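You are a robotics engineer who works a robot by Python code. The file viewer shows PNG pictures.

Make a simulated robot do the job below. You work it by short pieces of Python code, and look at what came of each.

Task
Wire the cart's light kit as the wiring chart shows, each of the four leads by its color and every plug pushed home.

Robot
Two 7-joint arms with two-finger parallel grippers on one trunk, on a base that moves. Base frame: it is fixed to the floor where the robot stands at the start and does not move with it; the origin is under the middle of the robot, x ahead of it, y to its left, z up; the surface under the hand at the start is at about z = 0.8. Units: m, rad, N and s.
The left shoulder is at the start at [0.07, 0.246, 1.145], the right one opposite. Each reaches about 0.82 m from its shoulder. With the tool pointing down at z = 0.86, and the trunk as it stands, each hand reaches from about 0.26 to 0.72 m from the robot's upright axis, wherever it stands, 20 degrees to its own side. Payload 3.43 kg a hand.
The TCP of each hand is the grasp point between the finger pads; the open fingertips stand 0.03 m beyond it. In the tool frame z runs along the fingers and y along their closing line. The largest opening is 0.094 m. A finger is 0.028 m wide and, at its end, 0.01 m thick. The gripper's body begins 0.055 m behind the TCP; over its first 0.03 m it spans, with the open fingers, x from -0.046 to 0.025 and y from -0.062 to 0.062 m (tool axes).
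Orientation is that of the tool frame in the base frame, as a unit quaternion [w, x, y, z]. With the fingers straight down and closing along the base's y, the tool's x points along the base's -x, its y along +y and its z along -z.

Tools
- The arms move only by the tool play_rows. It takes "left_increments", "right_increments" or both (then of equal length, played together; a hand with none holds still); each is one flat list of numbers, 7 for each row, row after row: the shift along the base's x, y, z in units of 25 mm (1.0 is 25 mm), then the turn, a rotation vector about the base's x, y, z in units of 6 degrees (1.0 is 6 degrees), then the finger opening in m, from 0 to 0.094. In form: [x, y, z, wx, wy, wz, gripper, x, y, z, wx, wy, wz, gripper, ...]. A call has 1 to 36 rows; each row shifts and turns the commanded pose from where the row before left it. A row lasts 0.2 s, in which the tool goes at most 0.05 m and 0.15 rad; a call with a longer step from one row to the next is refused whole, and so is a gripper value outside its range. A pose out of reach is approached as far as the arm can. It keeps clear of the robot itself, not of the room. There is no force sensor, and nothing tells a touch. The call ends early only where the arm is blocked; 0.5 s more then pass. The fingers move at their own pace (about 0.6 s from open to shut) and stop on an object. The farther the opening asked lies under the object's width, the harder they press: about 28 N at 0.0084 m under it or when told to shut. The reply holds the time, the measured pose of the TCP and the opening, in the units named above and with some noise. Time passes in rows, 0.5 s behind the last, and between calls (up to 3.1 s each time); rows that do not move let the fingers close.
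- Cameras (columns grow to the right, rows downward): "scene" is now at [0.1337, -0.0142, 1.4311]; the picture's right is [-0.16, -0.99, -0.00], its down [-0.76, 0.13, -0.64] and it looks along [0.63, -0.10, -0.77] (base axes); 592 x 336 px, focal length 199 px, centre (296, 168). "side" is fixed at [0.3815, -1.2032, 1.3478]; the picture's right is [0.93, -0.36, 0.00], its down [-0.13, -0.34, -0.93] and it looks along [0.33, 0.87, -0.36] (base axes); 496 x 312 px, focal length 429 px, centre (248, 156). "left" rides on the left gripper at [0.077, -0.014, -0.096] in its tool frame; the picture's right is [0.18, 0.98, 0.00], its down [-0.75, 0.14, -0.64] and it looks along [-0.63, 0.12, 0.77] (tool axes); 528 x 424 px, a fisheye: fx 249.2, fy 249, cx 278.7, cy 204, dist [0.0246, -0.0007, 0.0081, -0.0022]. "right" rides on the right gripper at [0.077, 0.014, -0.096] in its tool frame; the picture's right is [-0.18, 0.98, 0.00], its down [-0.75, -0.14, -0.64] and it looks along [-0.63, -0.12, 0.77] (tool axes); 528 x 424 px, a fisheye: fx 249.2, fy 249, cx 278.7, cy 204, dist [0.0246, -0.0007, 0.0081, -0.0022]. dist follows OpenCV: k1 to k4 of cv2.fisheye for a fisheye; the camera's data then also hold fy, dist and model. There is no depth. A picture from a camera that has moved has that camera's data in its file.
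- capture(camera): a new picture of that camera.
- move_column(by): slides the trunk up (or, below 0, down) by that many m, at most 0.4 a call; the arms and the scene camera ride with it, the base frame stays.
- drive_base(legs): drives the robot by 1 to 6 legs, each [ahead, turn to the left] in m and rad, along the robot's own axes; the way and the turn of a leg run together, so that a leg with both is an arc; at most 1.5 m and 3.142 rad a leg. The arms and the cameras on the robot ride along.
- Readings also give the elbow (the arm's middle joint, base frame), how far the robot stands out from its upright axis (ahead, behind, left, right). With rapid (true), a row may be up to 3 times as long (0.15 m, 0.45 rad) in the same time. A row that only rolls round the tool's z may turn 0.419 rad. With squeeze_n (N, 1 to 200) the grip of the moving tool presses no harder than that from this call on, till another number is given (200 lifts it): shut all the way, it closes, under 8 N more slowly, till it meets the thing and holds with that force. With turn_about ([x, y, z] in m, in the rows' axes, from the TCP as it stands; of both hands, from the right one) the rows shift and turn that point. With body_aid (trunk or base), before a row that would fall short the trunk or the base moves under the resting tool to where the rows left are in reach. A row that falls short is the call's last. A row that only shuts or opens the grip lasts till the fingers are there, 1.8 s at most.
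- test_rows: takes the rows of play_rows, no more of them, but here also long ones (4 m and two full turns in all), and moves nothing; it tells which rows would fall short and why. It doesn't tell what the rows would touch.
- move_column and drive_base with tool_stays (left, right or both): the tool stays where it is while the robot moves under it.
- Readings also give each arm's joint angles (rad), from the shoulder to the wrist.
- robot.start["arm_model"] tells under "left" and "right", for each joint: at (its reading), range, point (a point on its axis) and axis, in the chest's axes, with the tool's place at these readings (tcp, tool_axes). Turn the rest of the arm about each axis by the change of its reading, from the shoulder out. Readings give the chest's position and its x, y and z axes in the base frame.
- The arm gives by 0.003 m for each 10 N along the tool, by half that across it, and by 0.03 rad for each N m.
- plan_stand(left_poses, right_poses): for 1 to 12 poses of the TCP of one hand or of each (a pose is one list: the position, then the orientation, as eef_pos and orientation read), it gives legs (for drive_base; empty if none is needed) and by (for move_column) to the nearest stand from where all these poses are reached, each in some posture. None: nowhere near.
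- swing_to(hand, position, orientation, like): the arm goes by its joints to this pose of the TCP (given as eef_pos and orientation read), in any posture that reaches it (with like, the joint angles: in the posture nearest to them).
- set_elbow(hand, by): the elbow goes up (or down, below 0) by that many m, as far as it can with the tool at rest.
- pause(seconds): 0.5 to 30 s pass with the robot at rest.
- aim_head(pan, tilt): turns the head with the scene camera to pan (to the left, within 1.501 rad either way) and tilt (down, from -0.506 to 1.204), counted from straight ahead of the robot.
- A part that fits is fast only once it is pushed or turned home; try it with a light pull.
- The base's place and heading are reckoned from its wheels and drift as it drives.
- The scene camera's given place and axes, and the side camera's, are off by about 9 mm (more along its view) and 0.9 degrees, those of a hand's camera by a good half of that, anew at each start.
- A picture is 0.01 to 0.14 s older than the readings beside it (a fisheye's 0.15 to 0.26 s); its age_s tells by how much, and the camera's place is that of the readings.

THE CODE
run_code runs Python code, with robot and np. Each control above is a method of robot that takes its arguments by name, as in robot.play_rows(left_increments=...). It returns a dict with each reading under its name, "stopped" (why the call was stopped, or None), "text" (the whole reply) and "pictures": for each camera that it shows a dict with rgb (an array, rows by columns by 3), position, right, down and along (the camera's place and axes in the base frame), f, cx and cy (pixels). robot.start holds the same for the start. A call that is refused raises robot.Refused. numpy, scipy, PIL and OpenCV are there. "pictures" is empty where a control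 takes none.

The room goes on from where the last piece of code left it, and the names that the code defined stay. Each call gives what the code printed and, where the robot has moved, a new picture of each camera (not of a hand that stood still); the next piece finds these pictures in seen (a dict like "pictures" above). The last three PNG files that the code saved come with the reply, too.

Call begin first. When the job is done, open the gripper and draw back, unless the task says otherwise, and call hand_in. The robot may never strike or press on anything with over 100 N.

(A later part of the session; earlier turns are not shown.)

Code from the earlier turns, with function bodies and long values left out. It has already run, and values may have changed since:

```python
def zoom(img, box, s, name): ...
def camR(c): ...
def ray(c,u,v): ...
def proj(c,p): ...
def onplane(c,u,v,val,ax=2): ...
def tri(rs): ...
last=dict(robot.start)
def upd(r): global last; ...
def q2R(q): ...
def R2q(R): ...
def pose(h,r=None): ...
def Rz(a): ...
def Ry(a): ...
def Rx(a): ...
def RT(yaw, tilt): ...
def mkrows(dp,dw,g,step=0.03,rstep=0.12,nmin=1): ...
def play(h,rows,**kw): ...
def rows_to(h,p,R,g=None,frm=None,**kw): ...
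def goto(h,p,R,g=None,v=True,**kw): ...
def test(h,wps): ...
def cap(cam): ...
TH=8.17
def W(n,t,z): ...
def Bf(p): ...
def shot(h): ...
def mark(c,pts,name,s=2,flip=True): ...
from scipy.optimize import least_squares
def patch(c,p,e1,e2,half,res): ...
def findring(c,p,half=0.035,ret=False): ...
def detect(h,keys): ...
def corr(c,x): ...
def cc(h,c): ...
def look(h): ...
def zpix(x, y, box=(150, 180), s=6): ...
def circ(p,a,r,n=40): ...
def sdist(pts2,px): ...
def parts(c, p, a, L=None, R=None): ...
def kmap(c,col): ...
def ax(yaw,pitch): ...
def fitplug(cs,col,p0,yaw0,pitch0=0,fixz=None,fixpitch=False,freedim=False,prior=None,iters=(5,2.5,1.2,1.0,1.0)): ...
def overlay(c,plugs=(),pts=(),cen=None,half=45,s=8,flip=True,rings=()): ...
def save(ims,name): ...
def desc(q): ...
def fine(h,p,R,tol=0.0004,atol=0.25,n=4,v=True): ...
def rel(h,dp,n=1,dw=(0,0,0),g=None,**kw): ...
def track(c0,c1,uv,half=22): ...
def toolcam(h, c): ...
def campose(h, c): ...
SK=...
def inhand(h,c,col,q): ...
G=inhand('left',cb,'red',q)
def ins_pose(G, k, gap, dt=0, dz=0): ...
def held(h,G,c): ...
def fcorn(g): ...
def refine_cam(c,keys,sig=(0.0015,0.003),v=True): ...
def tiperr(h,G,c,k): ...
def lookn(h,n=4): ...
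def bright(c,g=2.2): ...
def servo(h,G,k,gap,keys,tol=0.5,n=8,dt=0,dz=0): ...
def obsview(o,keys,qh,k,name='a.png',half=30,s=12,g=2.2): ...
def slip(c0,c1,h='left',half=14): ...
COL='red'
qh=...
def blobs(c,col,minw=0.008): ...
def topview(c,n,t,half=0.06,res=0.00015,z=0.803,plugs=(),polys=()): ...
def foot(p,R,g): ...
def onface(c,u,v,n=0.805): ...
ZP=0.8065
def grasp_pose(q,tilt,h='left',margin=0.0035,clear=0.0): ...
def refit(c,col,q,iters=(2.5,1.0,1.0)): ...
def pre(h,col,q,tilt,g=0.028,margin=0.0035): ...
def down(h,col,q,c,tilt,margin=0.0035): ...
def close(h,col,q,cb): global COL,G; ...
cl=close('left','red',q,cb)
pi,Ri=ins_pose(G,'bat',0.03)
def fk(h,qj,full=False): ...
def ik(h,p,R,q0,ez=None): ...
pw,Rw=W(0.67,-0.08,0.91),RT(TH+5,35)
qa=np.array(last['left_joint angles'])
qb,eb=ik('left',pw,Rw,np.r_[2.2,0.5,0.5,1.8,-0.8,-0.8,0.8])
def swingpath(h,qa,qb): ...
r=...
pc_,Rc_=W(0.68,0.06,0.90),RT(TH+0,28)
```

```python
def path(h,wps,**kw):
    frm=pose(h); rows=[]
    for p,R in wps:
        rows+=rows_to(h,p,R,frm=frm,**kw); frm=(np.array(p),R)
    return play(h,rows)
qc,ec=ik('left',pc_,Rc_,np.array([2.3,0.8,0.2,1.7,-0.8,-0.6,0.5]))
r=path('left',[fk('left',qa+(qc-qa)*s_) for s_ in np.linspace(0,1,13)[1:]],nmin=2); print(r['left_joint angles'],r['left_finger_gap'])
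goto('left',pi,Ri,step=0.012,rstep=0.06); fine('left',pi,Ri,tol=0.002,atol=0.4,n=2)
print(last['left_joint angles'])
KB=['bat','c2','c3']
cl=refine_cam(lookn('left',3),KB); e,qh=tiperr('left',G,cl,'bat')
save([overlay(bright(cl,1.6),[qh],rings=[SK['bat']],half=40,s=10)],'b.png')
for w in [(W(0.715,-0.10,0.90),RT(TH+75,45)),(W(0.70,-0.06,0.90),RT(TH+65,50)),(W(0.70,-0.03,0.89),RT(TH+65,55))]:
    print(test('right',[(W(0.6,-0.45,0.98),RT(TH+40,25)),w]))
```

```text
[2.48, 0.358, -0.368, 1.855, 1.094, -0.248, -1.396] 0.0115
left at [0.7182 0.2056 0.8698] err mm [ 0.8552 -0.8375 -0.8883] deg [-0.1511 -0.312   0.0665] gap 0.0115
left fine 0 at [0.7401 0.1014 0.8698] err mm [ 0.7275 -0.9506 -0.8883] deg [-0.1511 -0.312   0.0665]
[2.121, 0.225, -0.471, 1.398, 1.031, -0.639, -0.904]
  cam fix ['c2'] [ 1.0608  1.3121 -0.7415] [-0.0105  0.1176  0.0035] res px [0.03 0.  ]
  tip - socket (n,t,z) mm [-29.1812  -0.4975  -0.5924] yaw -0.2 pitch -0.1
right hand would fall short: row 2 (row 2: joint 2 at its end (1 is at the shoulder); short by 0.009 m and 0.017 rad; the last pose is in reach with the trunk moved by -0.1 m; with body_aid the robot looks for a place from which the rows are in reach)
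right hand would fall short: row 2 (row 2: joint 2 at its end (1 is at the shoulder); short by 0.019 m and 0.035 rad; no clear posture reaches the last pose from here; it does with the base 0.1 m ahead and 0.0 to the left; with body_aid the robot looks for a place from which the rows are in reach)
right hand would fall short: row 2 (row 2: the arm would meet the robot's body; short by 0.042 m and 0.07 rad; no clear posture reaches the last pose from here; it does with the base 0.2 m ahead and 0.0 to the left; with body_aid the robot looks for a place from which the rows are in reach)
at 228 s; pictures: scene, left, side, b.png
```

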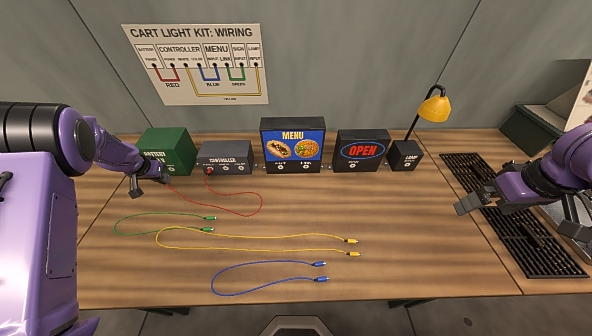

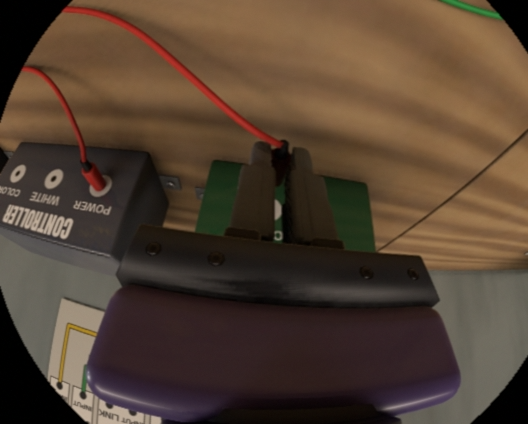

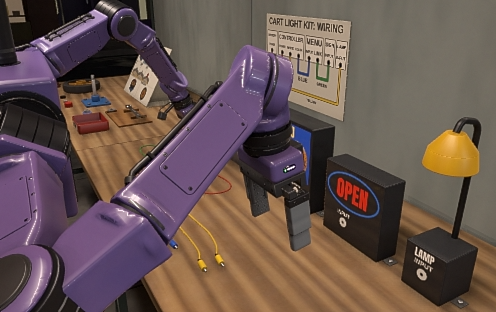

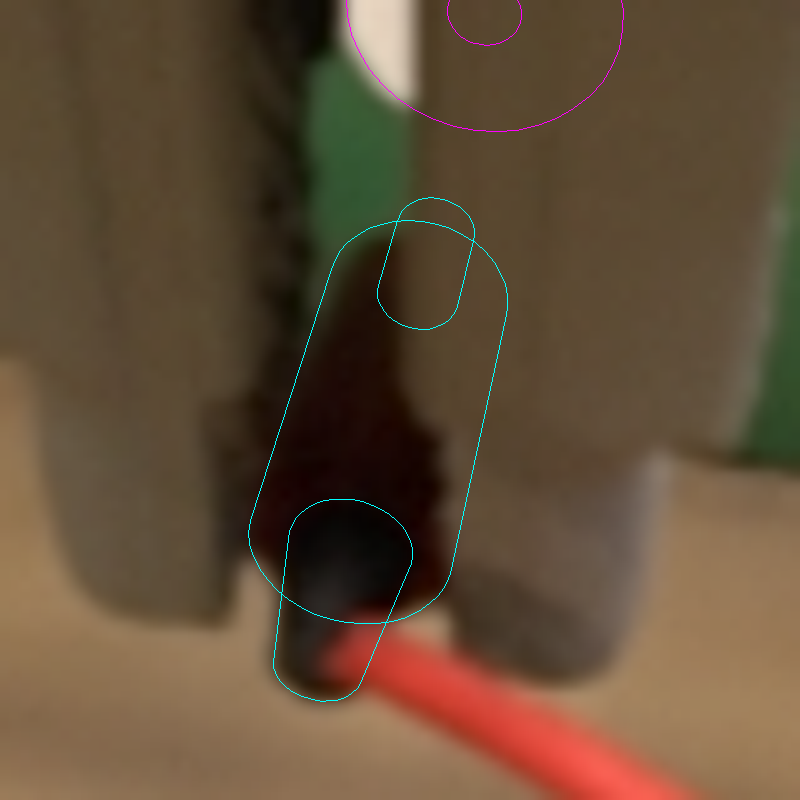

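```python
def refine_cam(c,keys,sig=(0.0015,0.003),v=True):
    ob=[]
    for k in keys:
        u,v_=proj(c,SK[k])
        if not(9<u<518 and 20<v_<400): continue
        d=findring(c,SK[k],half=0.020)
        if d['score']>0.78 and d['rms']<0.075 and 10.5<d['R']<12.3 and np.linalg.norm(d['q']-SK[k])<0.007: ob.append((k,d['uv']))
    def f(x):
        c2=corr(c,x)
        return np.r_[np.concatenate([(proj(c2,SK[k])-uv)/0.2 for k,uv in ob]) if ob else [],x[:3]/sig[0],x[3:]/sig[1]]
    s=least_squares(f,np.zeros(6),x_scale=0.001)
    if v: print('  cam fix',[k for k,_ in ob],Bf(camR(c)@s.x[:3])*1000,np.degrees(s.x[3:]),'res px',np.round(s.fun[:2*len(ob)]*0.2,2))
    c2=corr(c,s.x); c2['nm']=[k for k,_ in ob]
    return c2
cl,qh,e=servo('left',G,'bat',0.004,KB)
cl=refine_cam(lookn('left',4),KB); e,qh=tiperr('left',G,cl,'bat')
cen=proj(cl,qh['p'])
save([overlay(bright(cl,2.2),[],cen=cen,half=32,s=12),overlay(bright(cl,2.2),[qh],rings=[SK['bat']],cen=cen,half=32,s=12)],'b.png')
```

```text
tip - socket (n,t,z) mm [-30.1004  -0.9289  -1.0132] yaw -0.3 pitch -0.2
  tip - socket (n,t,z) mm [-4.2624 -0.1049 -0.9717] yaw -0.2 pitch -0.3
  tip - socket (n,t,z) mm [-4.2046 -0.1046 -0.8856] yaw -0.2 pitch -0.2
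  tip - socket (n,t,z) mm [-2.801  -0.6565 -0.0088] yaw -0.4 pitch -0.3
  tip - socket (n,t,z) mm [-3.0162 -0.7921 -0.0058] yaw -0.3 pitch -0.2
  tip - socket (n,t,z) mm [-3.5163  0.3837  0.6892] yaw -0.4 pitch -0.2
  tip - socket (n,t,z) mm [-3.5706  0.379   0.6581] yaw -0.4 pitch -0.2
  tip - socket (n,t,z) mm [-4.0711 -1.337  -0.8755] yaw -0.3 pitch -0.1
  cam fix ['c2'] [-0.3973  0.0124 -0.6302] [0.0263 0.0032 0.0366] res px [ 0.   -0.01]
  tip - socket (n,t,z) mm [-4.1013 -1.3027 -0.9299] yaw -0.3 pitch -0.2
at 238 s; pictures: scene, left, side, b.png
```

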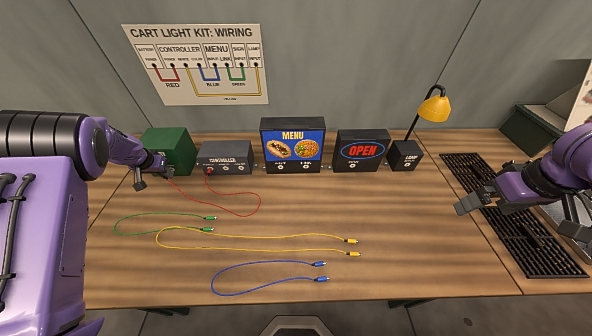

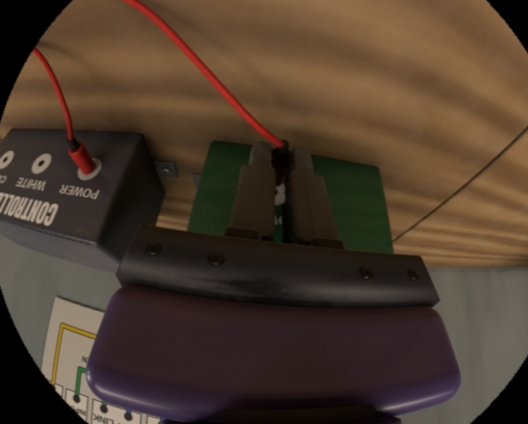

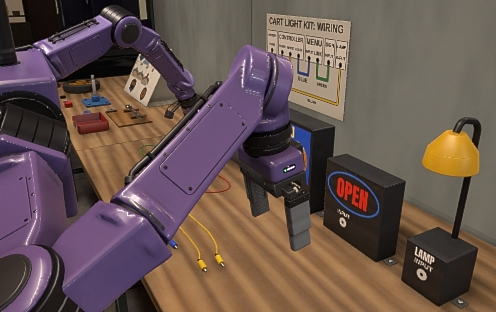

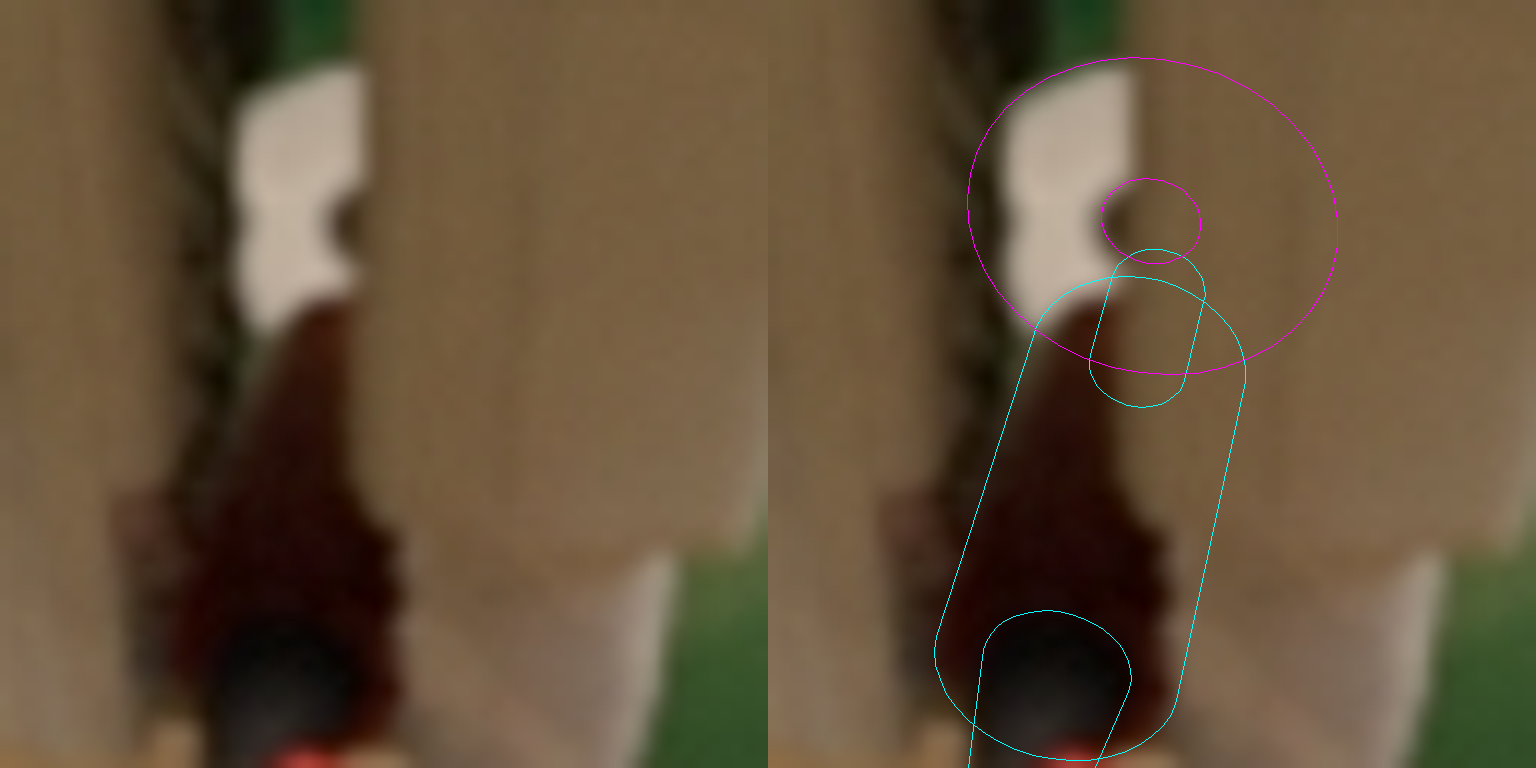

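```python
def enter(h,k,keys,dt=0.,dz=0.,tol=0.7,lagmax=5.5):
    # line up at about 2.5 mm, then push in steps of 2 mm; returns depth reached
    for i in range(10):
        c=refine_cam(look(h),keys,v=False); e,q=tiperr(h,G,c,k)
        d=np.array([-2.2-e[0],dt-e[1],dz-e[2]])
        if np.hypot(d[1],d[2])<tol and abs(d[0])<1.2: break
        if i<9: rel(h,W(*d)/1000*(1 if np.linalg.norm(d)>2 else 0.55),n=1)
    cref=c; cmdn=e[0]
    for i in range(14):
        rel(h,W(0.002,0,0),n=2); cmdn+=2
        c=refine_cam(look(h),keys,v=False); sl=slip(cref,c,h); print('cmd',round(cmdn,1),'slip',sl,last['stopped'] or '',end=''); e,q=tiperr(h,G,c,k)
        if last['stopped'] or cmdn-e[0]>lagmax or (sl is not None and np.abs(sl).max()>2.5): break
    return c,q,e,cmdn
cl,qh,e,cmdn=enter('left','bat',KB,0.3,0.3)
save([overlay(bright(cl,2.5),[qh],rings=[SK['bat']],half=32,s=12)],'b.png')
```

```text
tip - socket (n,t,z) mm [-4.0905 -1.314  -0.9095] yaw -0.3 pitch -0.2
  tip - socket (n,t,z) mm [-3.654   1.1881  1.3354] yaw -0.2 pitch -0.1
  tip - socket (n,t,z) mm [-2.5716  0.6736  0.4   ] yaw -0.2 pitch -0.1
cmd -0.6 slip [ 0.08 -0.1 ]   tip - socket (n,t,z) mm [0.0064 0.2242 0.2767] yaw -0.2 pitch -0.1
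cmd 1.4 slip [ 0.09 -0.27]   tip - socket (n,t,z) mm [1.0941 0.7536 0.387 ] yaw -0.3 pitch -0.3
cmd 3.4 slip [ 0.24 -0.35]   tip - socket (n,t,z) mm [ 2.5006  0.1426 -0.0162] yaw -0.4 pitch -0.4
cmd 5.4 slip [ 0.06 -0.33]   tip - socket (n,t,z) mm [2.5545 1.087  0.5865] yaw -0.3 pitch -0.5
cmd 7.4 slip [ 0.12 -0.44]   tip - socket (n,t,z) mm [ 3.3842  0.62   -0.033 ] yaw -0.3 pitch -0.6
cmd 9.4 slip [ 0.12 -0.42]   tip - socket (n,t,z) mm [4.2092 0.5721 0.2654] yaw -0.3 pitch -0.7
cmd 11.4 slip [ 0.16 -0.49]   tip - socket (n,t,z) mm [6.9523 1.2916 0.465 ] yaw -0.3 pitch -0.8
cmd 13.4 slip [-0.02 -0.77]   tip - socket (n,t,z) mm [8.5717 0.762  0.2783] yaw -0.1 pitch -0.8
cmd 15.4 slip [ 0.01 -1.01]   tip - socket (n,t,z) mm [7.8846 2.0141 0.6274] yaw -0.2 pitch -1.0
at 252 s; pictures: scene, left, side, b.png
```

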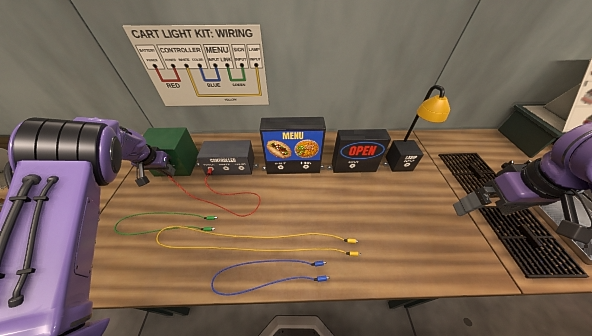

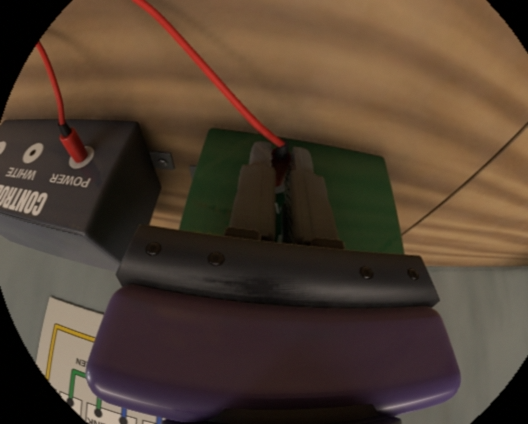

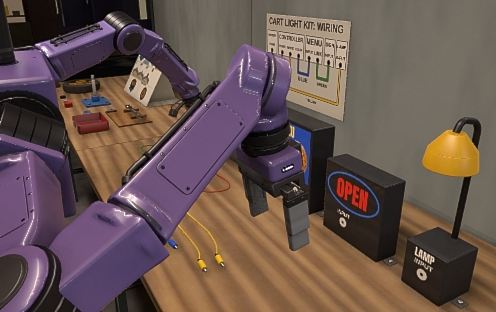

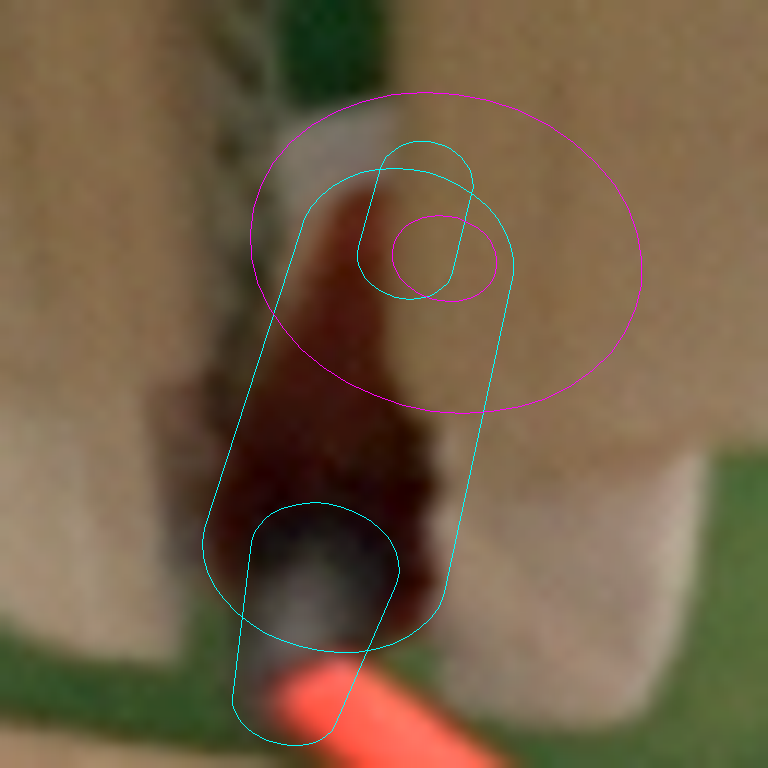

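```python
def seatview(h,k,keys,col,name='b.png'):
    c=refine_cam(lookn(h,4),keys); qs=dict(p=SK[k],a=W(1,0,0)); cen=proj(c,SK[k]-W(0.012,0,0))
    save([overlay(bright(c,1.8),[],cen=cen,half=32,s=12),overlay(bright(c,1.8),[qs],rings=[SK[k]],cen=cen,half=32,s=12)],name)
    return c
def finish(h,k,keys,lag):
    rel(h,W(-lag/1000+0.0005,0,0),n=2)
    rel(h,[0,0,0],n=3,g=0.026)
    rel(h,W(-0.003,0,-0.003),n=2)
    rel(h,[0,0,0],n=1,g=0.018); r=rel(h,[0,0,0],n=4,g=0.0); print('gap',r[h+'_finger_gap'])
    cref=refine_cam(look(h),keys,v=False); tiperr(h,G,cref,k)
    for d in (0.003,0.003,-0.006,-0.0015,0.0015,0.002,-0.002):
        rel(h,W(d,0,0),n=2)
        c=refine_cam(look(h),keys,v=False); print(d,slip(cref,c,h),end=''); tiperr(h,G,c,k)
    rel(h,[0,0,0],n=3,g=0.034)
    rel(h,W(-0.012,0,0.025),n=4)
    return seatview(h,k,keys,COL)
c=finish('left','bat',KB,cmdn-8.5)
```

```text
gap 0.0119
  tip - socket (n,t,z) mm [ 6.1654  0.5904 -3.0391] yaw 0.1 pitch -0.4
0.003 [ 0.24 -0.01]  tip - socket (n,t,z) mm [ 6.348   0.479  -3.1382] yaw 0.1 pitch -0.8
0.003 [ 0.26 -0.15]  tip - socket (n,t,z) mm [ 6.1574  0.7273 -2.9431] yaw 0.1 pitch -0.9
-0.006 [0.18 0.21]  tip - socket (n,t,z) mm [ 5.9379  1.0892 -2.8613] yaw 0.1 pitch -0.2
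-0.0015 [0.12 0.24]  tip - socket (n,t,z) mm [ 5.9636  1.0648 -2.8147] yaw 0.2 pitch -0.1
0.0015 [0.1  0.05]  tip - socket (n,t,z) mm [ 6.0451  0.7801 -3.1757] yaw 0.0 pitch -0.5
0.002 [0.17 0.01]  tip - socket (n,t,z) mm [ 6.2563  0.7804 -2.9066] yaw -0.1 pitch -0.7
-0.002 [0.11 0.17]  tip - socket (n,t,z) mm [ 6.2734  0.2931 -3.5027] yaw 0.0 pitch -0.5
  cam fix ['c2', 'c3'] [-0.0932  0.835  -0.9114] [0.0199 0.0297 0.0887] res px [ 0.05  0.05 -0.04 -0.06]
at 270 s; pictures: scene, left, side, b.png
```

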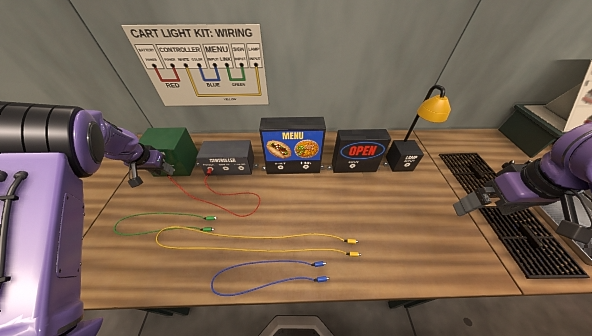

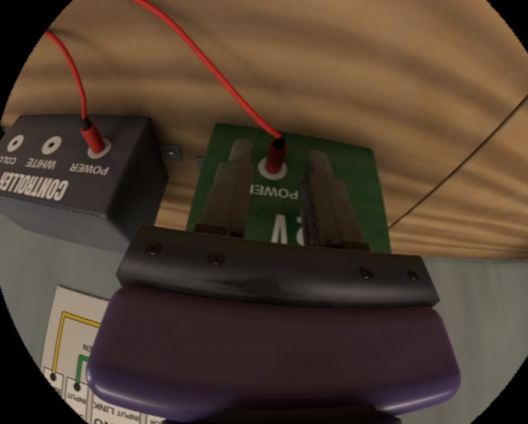

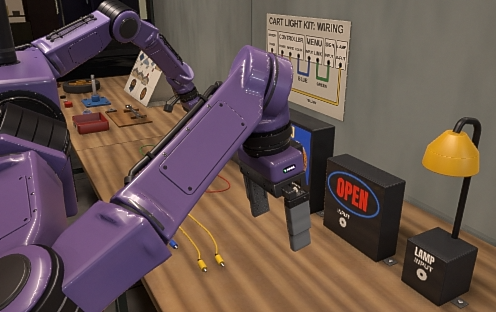

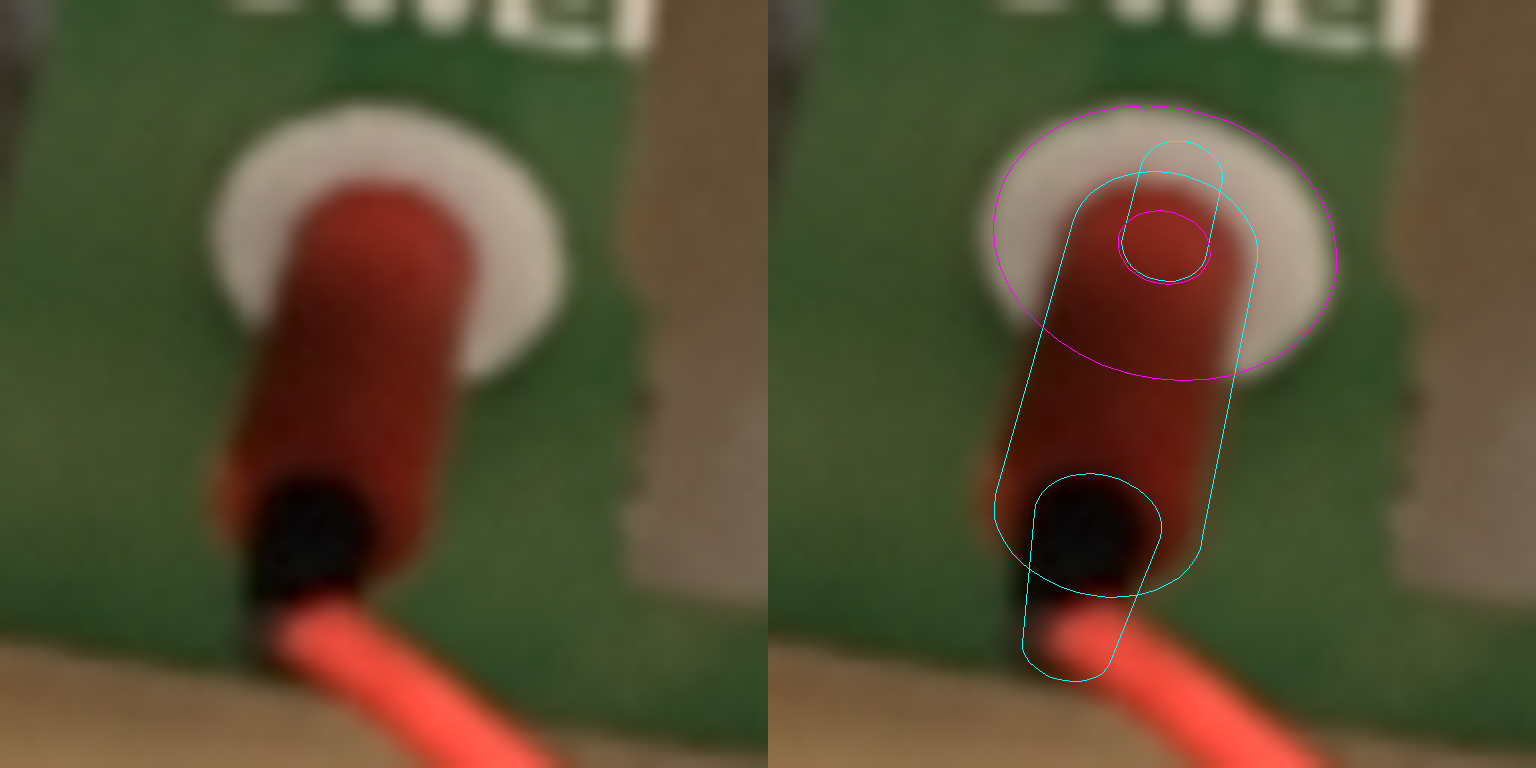

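```python
rel('left',W(-0.06,0,0.05),n=3)
goto('left',W(0.55,0.10,1.02),RT(TH-10,20))
print(test('right',[(W(0.50,-0.58,0.90),RT(TH-60,15)),(W(0.48,-0.55,0.833),RT(TH-90,22)),(W(0.6,-0.75,0.9),RT(TH-60,22)),(W(0.79,-0.825,0.87),RT(TH,22))]))
goto('right',W(0.50,-0.60,0.93),RT(TH-50,12))
goto('right',W(0.495,-0.56,0.88),RT(TH-90,15),g=0.05)
v1=look('right'); bl=blobs(v1,'yellow'); print(last['right_joint angles'])
```

```text
left at [0.5266 0.1765 1.0204] err mm [-3.6069 -0.6459  0.4   ] deg [-0.2446  0.0809 -0.0748] gap 0.0337
every row is in reach
right at [ 0.5798 -0.5244  0.9311] err mm [-0.3918 -1.5449  1.1   ] deg [-0.0471  0.0963 -0.0073] gap 0.0938
right at [ 0.5694 -0.4837  0.8792] err mm [-0.1581  0.2717 -0.8   ] deg [ 0.3536 -0.2349 -0.2003] gap 0.05
  blob yellow [ 0.5205 -0.5524  0.8065] dir 85.1 228
  blob yellow [ 0.4811 -0.5519  0.8065] dir 86.2 181
[2.489, 0.098, 0.421, 2.267, -0.862, -0.777, 3.019]
at 277 s; pictures: scene, right, left, side
```

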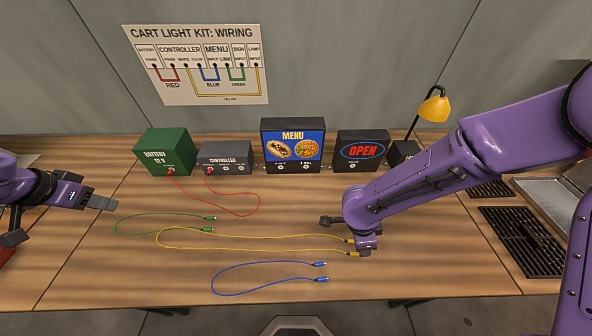

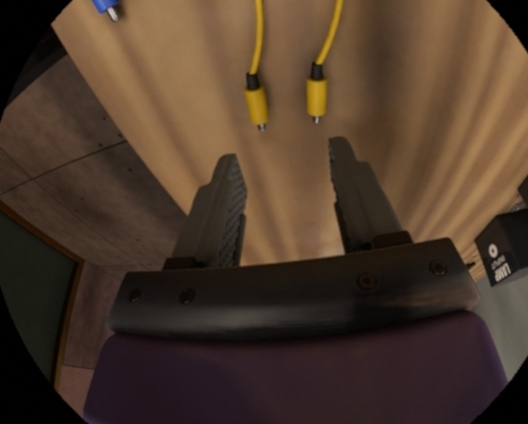

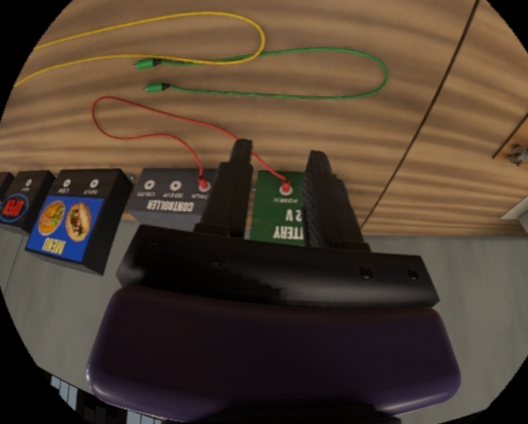

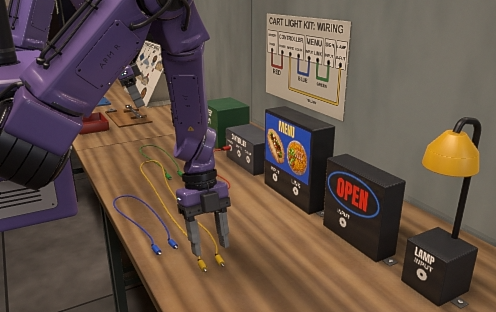

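```python
q=fitplug([v1],'yellow',bl[1][0]+0.013*ax(TH-93,0),TH-93,fixz=ZP,fixpitch=True); print(desc(q))
qy1=fitplug([v1],'yellow',bl[0][0]+0.013*ax(TH-93,0),TH-93,fixz=ZP,fixpitch=True); print(desc(qy1))
save([overlay(v1,[q,qy1],cen=(285,100),half=50)],'a.png')
pg,Rg=grasp_pose(q,21,'right')
print(test('right',[(pg+[0,0,0.018],Rg),(pg,Rg),(pg+[0,0,0.04],Rg),(W(0.6,-0.75,0.9),RT(TH-60,21)),(W(0.79,-0.825,0.87),RT(TH,21))]))
qa=np.array(last['right_joint angles'])
for q0 in (qa,np.r_[qa[:4],1,0.7,0.5],np.r_[2.2,0.5,0.6,2.2,1,0.7,0.5]):
    x,e_=ik('right',pg,Rg,q0); print(np.round(x,2),e_)
```

```text
p [ 0.4806 -0.5625  0.8065] yaw -94.0 pitch -0.0 L 25.98 R 6.07 rms 1.22
p [ 0.5196 -0.5634  0.8065] yaw -95.4 pitch -0.0 L 25.98 R 6.08 rms 1.23
right hand would fall short: row 2 (row 2: the arm would meet the robot's body; short by 0.006 m and 0.0 rad; another posture of the arm reaches the last pose; with body_aid the robot looks for a place from which the rows are in reach)
[ 2.42 -0.31  0.4   2.16 -0.6  -0.61  2.99] 2.4671498312090997e-05
[ 2.2   0.11  0.57  2.16  1.55  1.05 -0.26] 5.080170214485029e-05
[ 2.13  0.21  0.62  2.16  1.42  1.17 -0.27] 4.415659439648327e-05
at 277 s; pictures: scene, side, a.png
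```

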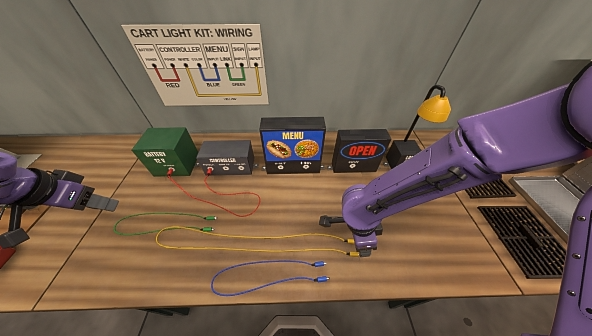

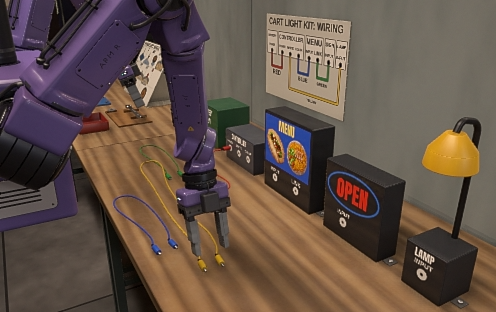

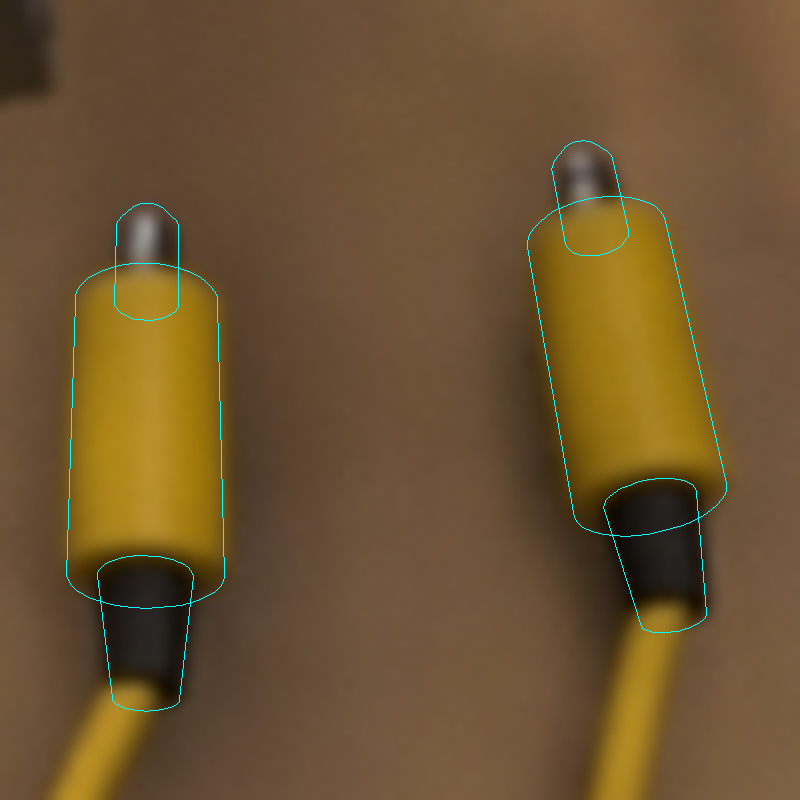

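```python
qq=dict(q); qq['yaw']=TH-88; qq['a']=ax(qq['yaw'],0); qq['p']=q['p']-q['a']*0.013+qq['a']*0.013
pg,Rg=grasp_pose(qq,6,'right',clear=0.0015,margin=0.001)
print(test('right',[(pg+[0,0,0.018],Rg),(pg,Rg),(pg+[0,0,0.04],Rg)]))
goto('right',pg+[0,0,0.018],Rg,g=0.028); fine('right',pg+[0,0,0.018],Rg,tol=0.001,atol=0.5,n=2)
goto('right',pg,Rg,step=0.005)
cb=look('right'); q=refit(cb,'yellow',q); print(desc(q),last['right_joint angles'])
cl=close('right','yellow',q,cb)
```

```text
every row is in reach
right at [ 0.555  -0.4686  0.8505] err mm [ 1.1716  1.9592 -0.0991] deg [-0.5371  0.3218 -0.0377] gap 0.0282
right fine 1 at [ 0.4824 -0.5448  0.8508] err mm [ 1.0407 -0.2917  0.2009] deg [ 0.0036 -0.2798 -0.0017]
right at [ 0.5535 -0.4716  0.8324] err mm [-0.3284 -1.0408 -0.1991] deg [ 0.5033  0.4958 -0.0371] gap 0.0282
p [ 0.4802 -0.5618  0.8065] yaw -93.6 pitch -0.0 L 25.98 R 6.06 rms 1.41 [2.438, -0.11, 0.297, 2.283, -0.763, -0.312, 2.707]
gap 0.0118
in tool [-14.1714   0.1646  26.1977] [-0.9907 -0.0985  0.094 ]
gap 0.0118
at 285 s; pictures: scene, right, side, b.png
```

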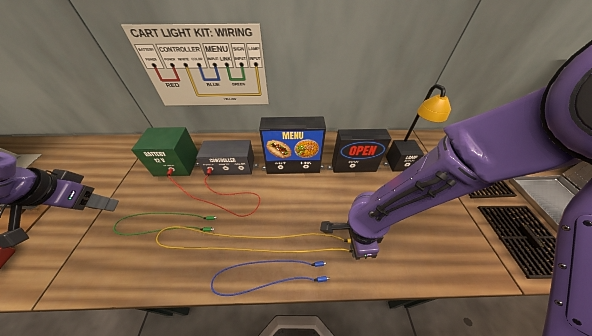

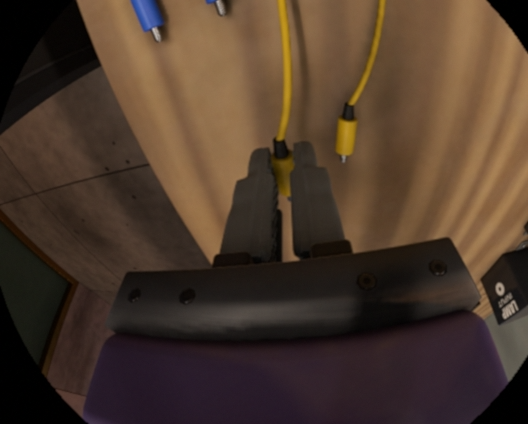

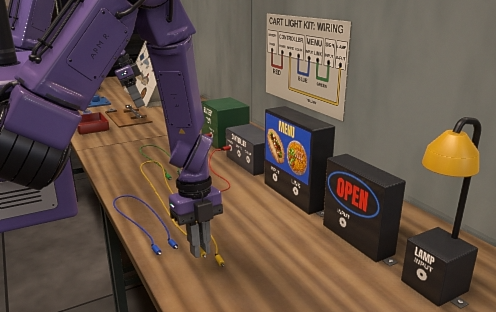

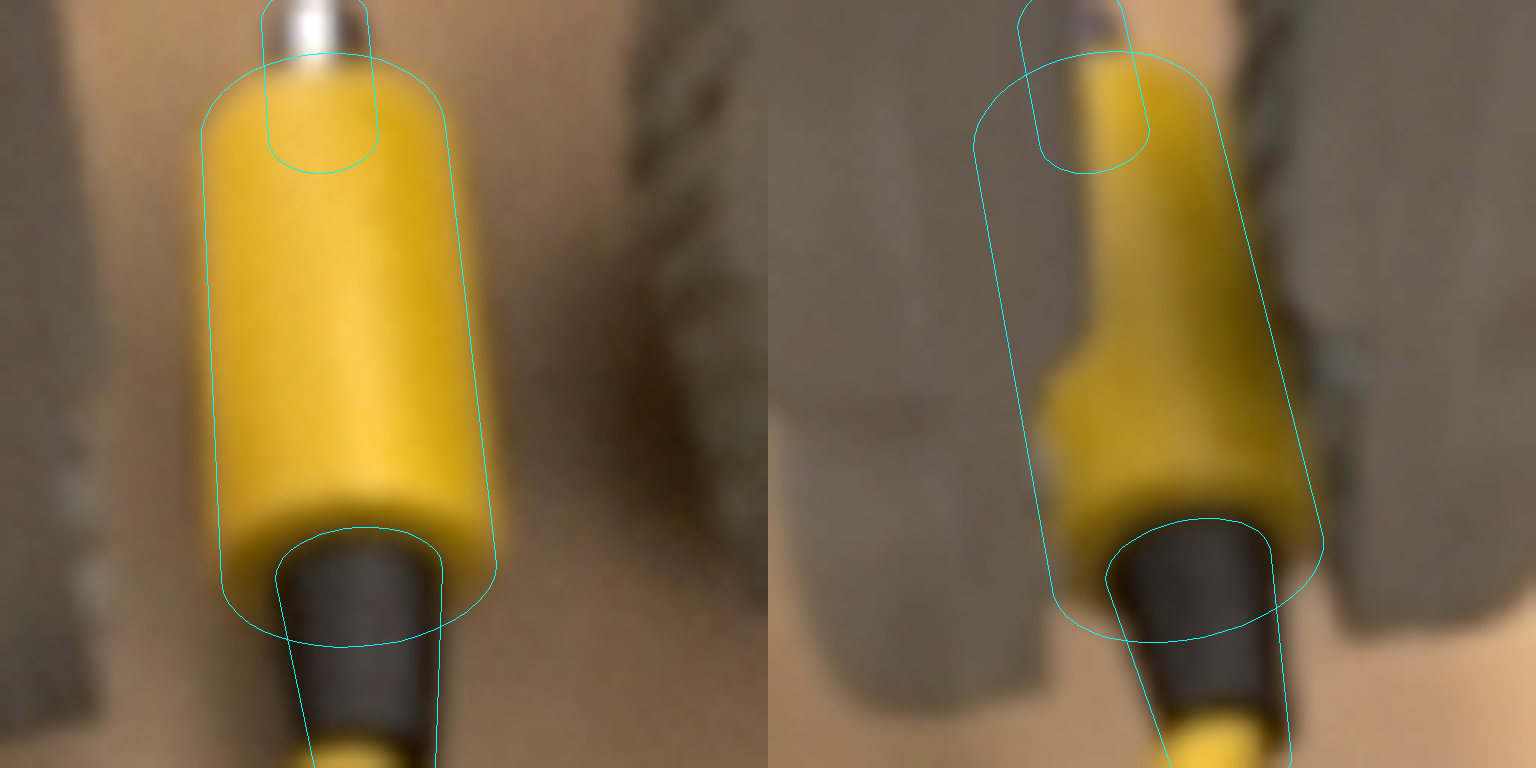

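```python
wps=[(W(0.47,-0.72,0.865),RT(TH-75,6)),(W(0.49,-0.88,0.865),RT(TH-60,6)),(W(0.58,-0.89,0.865),RT(TH-30,6)),(W(0.66,-0.83,0.86),RT(TH-5,6))]
print(test('right',wps))
r=path('right',wps,step=0.02,rstep=0.08); print(r['right_finger_gap'],r['right_joint angles'])
goto('right',W(0.66,-0.83,0.8335),RT(TH-5,6),step=0.005)
rel('right',[0,0,0],n=3,g=0.034)
rel('right',[0,0,0.035],n=3)
v1=look('right'); bl=blobs(v1,'yellow')
```

```text
every row is in reach
0.0118 [2.251, 0.866, 0.248, 1.531, -0.777, -0.93, 0.485]
right at [ 0.7707 -0.7284  0.8339] err mm [-0.5534 -0.6169  0.4   ] deg [ 0.4095 -0.183   0.065 ] gap 0.0118
  blob yellow [ 0.666  -0.8329  0.8065] dir -13.0 188
at 297 s; pictures: scene, right, side
```

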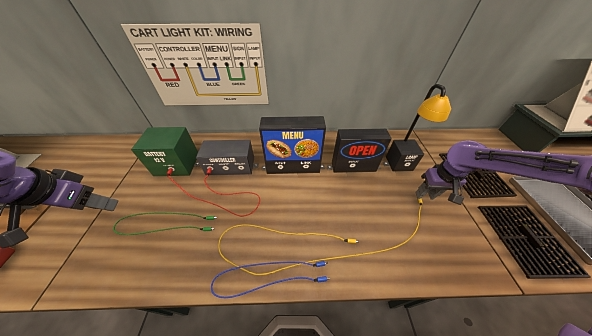

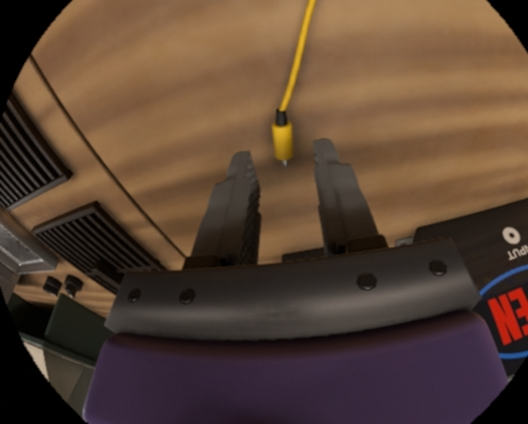

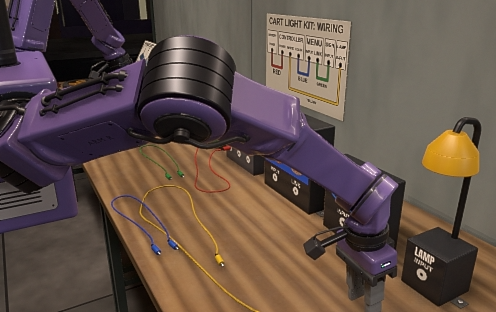

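```python
q=fitplug([v1],'yellow',bl[0][0]+0.013*ax(TH-12,0),TH-12,fixz=ZP,fixpitch=True); print(desc(q))
q,c=pre('right','yellow',q,21)
q,cb=down('right','yellow',q,c,21)
cl=close('right','yellow',q,cb)
pi,Ri=ins_pose(G,'lamp',0.03); print(Bf(pi))
print(test('right',[(pi,Ri),(pi+W(0.05,0,0),Ri)]))
```

```text
p [ 0.6788 -0.8352  0.8065] yaw -11.6 pitch 0.0 L 25.99 R 6.08 rms 1.09
right fine 1 at [ 0.6514 -0.8307  0.8506] err mm [-0.675  -0.9668 -0.2246] deg [0.0428 0.0199 0.0709]
p [ 0.6777 -0.8351  0.8065] yaw -12.0 pitch -0.0 L 25.99 R 6.10 rms 2.40
  grasp err (along,side,z) [ 0.3684  0.1963 -1.7354] p [ 0.678  -0.8346  0.8065] yaw -14.6 pitch -0.0 L 26.00 R 6.05 rms 3.12
  grasp err (along,side,z) [-0.2006  0.4445 -0.6133] p [ 0.6768 -0.8346  0.8065] yaw -14.8 pitch -0.0 L 26.00 R 6.07 rms 3.19
gap 0.012
in tool [-15.4375  -0.9881  34.9602] [-0.9301 -0.0515  0.3636]
gap 0.012
[ 0.7384 -0.825   0.8716]
every row is in reach
at 307 s; pictures: scene, right, side, a.png, b.png
```

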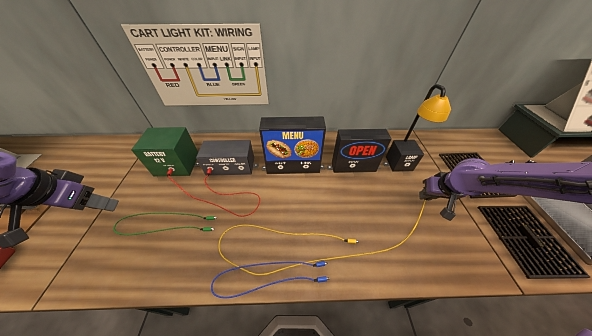

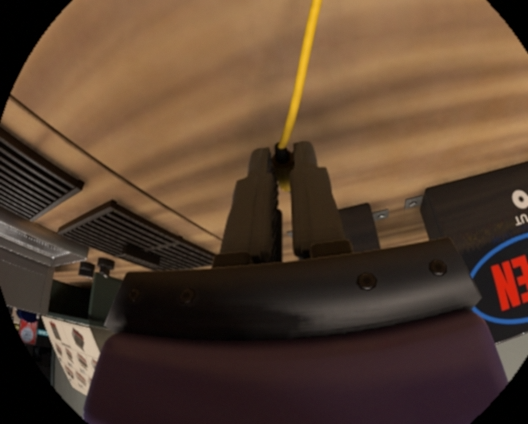

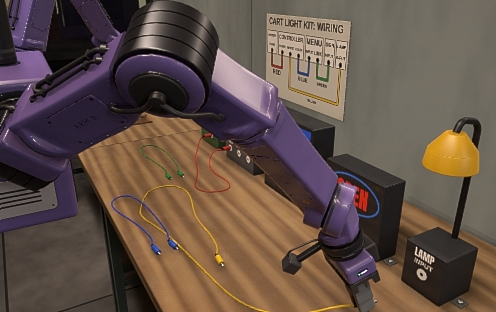

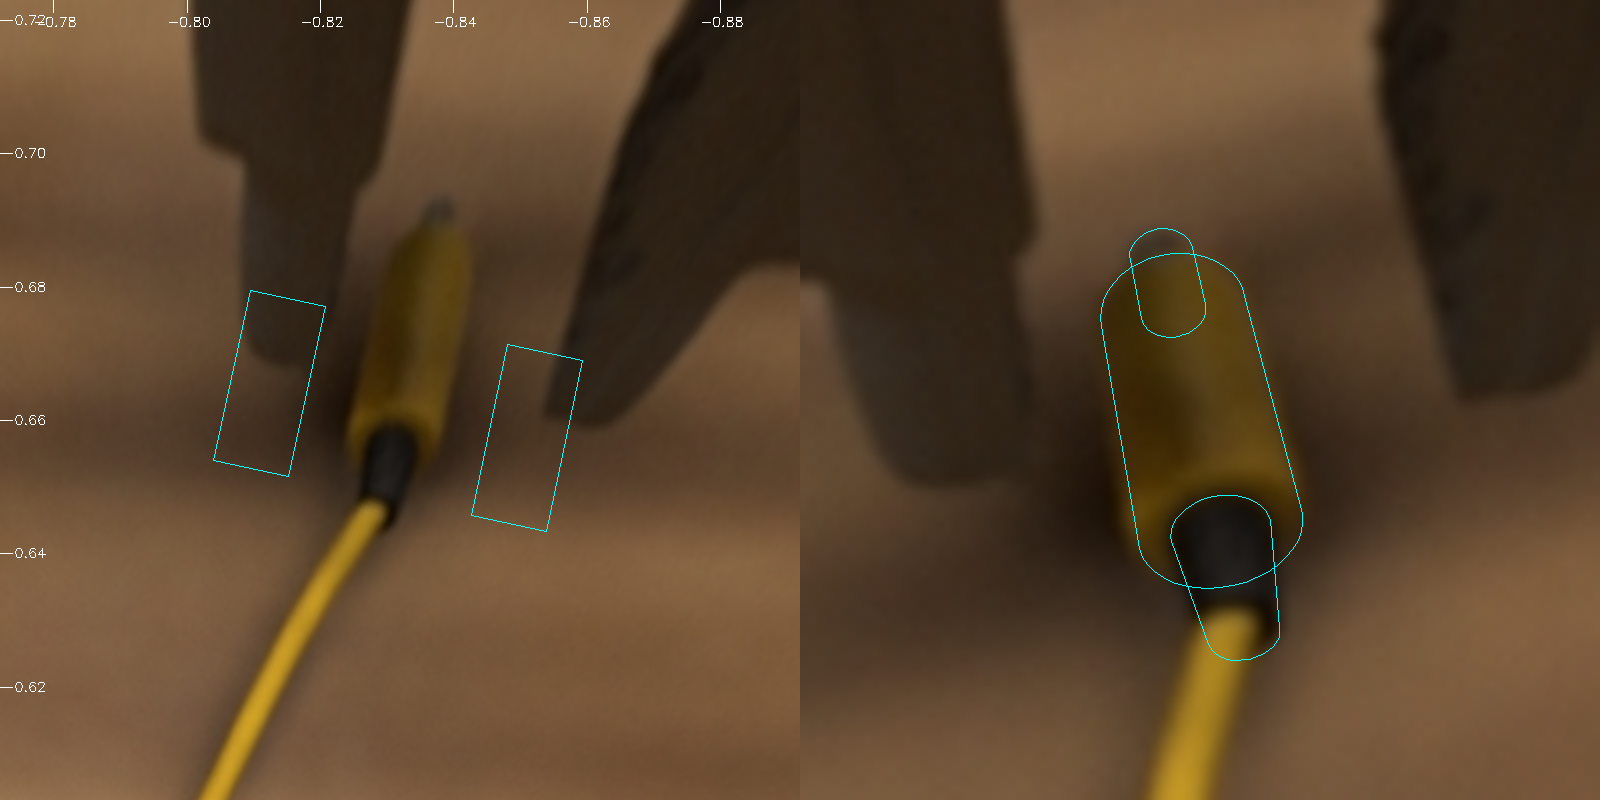

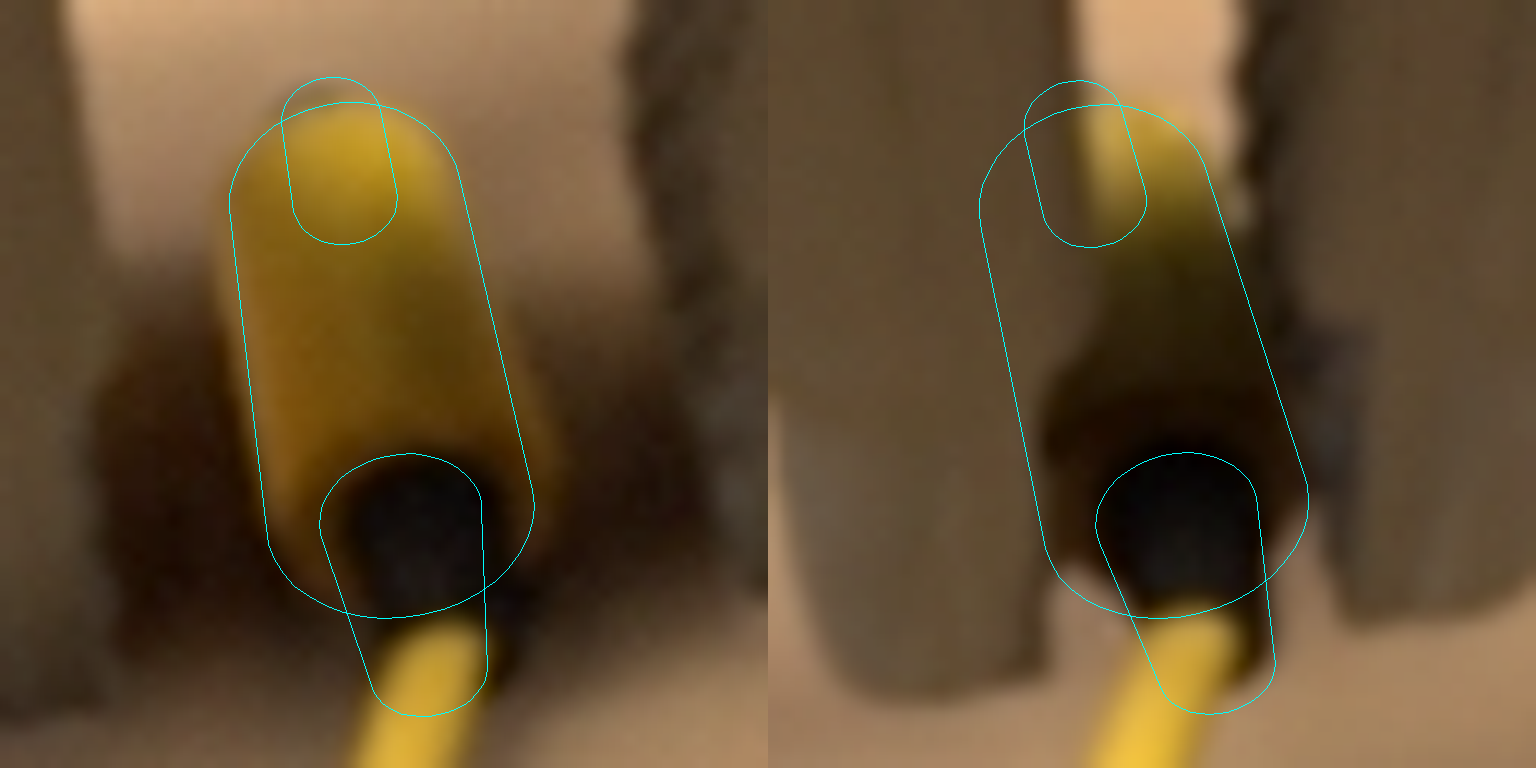

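```python
_km=kmap
def kmap(c,col):
    im=c['rgb'].astype(np.float32)
    if col=='yellow': return im[...,1]-1.45*im[...,2]
    return _km(c,col)
goto('right',pi,Ri,step=0.012,rstep=0.06); fine('right',pi,Ri,tol=0.002,atol=0.4,n=2)
KLp=['lamp','sign','m2']
cl=refine_cam(lookn('right',3),KLp); e,qh=tiperr('right',G,cl,'lamp')
save([overlay(bright(cl,1.8),[qh],rings=[SK['lamp']],cen=proj(cl,qh['p']+qh['a']*0.01),half=45,s=9)],'b.png')
c=cap('side'); zoom(c['rgb'],(330,100,496,312),5,'a.png')
print(last['right_joint angles'],[Bf(p) for p in fk('right',last['right_joint angles'],True)[2][3:]])
```

```text
right at [ 0.8482 -0.7128  0.8734] err mm [ 0.0592 -1.1067  1.7597] deg [ 0.0093 -0.1415 -0.1171] gap 0.012
right fine 1 at [ 0.7393 -0.8256  0.871 ] err mm [ 0.8775 -0.6379 -0.6403] deg [ 0.1492 -0.1315  0.3744]
  cam fix [] [0. 0. 0.] [0. 0. 0.] res px []
  tip - socket (n,t,z) mm [-30.3935  -0.4027   0.8797] yaw 0.4 pitch 0.1
[2.114, 0.843, 0.394, 1.382, -0.867, -0.689, 0.319] [array([ 0.3831, -0.8313,  1.2253]), array([ 0.4827, -0.8458,  1.1783]), array([ 0.6692, -0.8265,  1.0496]), array([ 0.6895, -0.8264,  0.9985])]
at 312 s; pictures: scene, right, side, b.png, a.png
```

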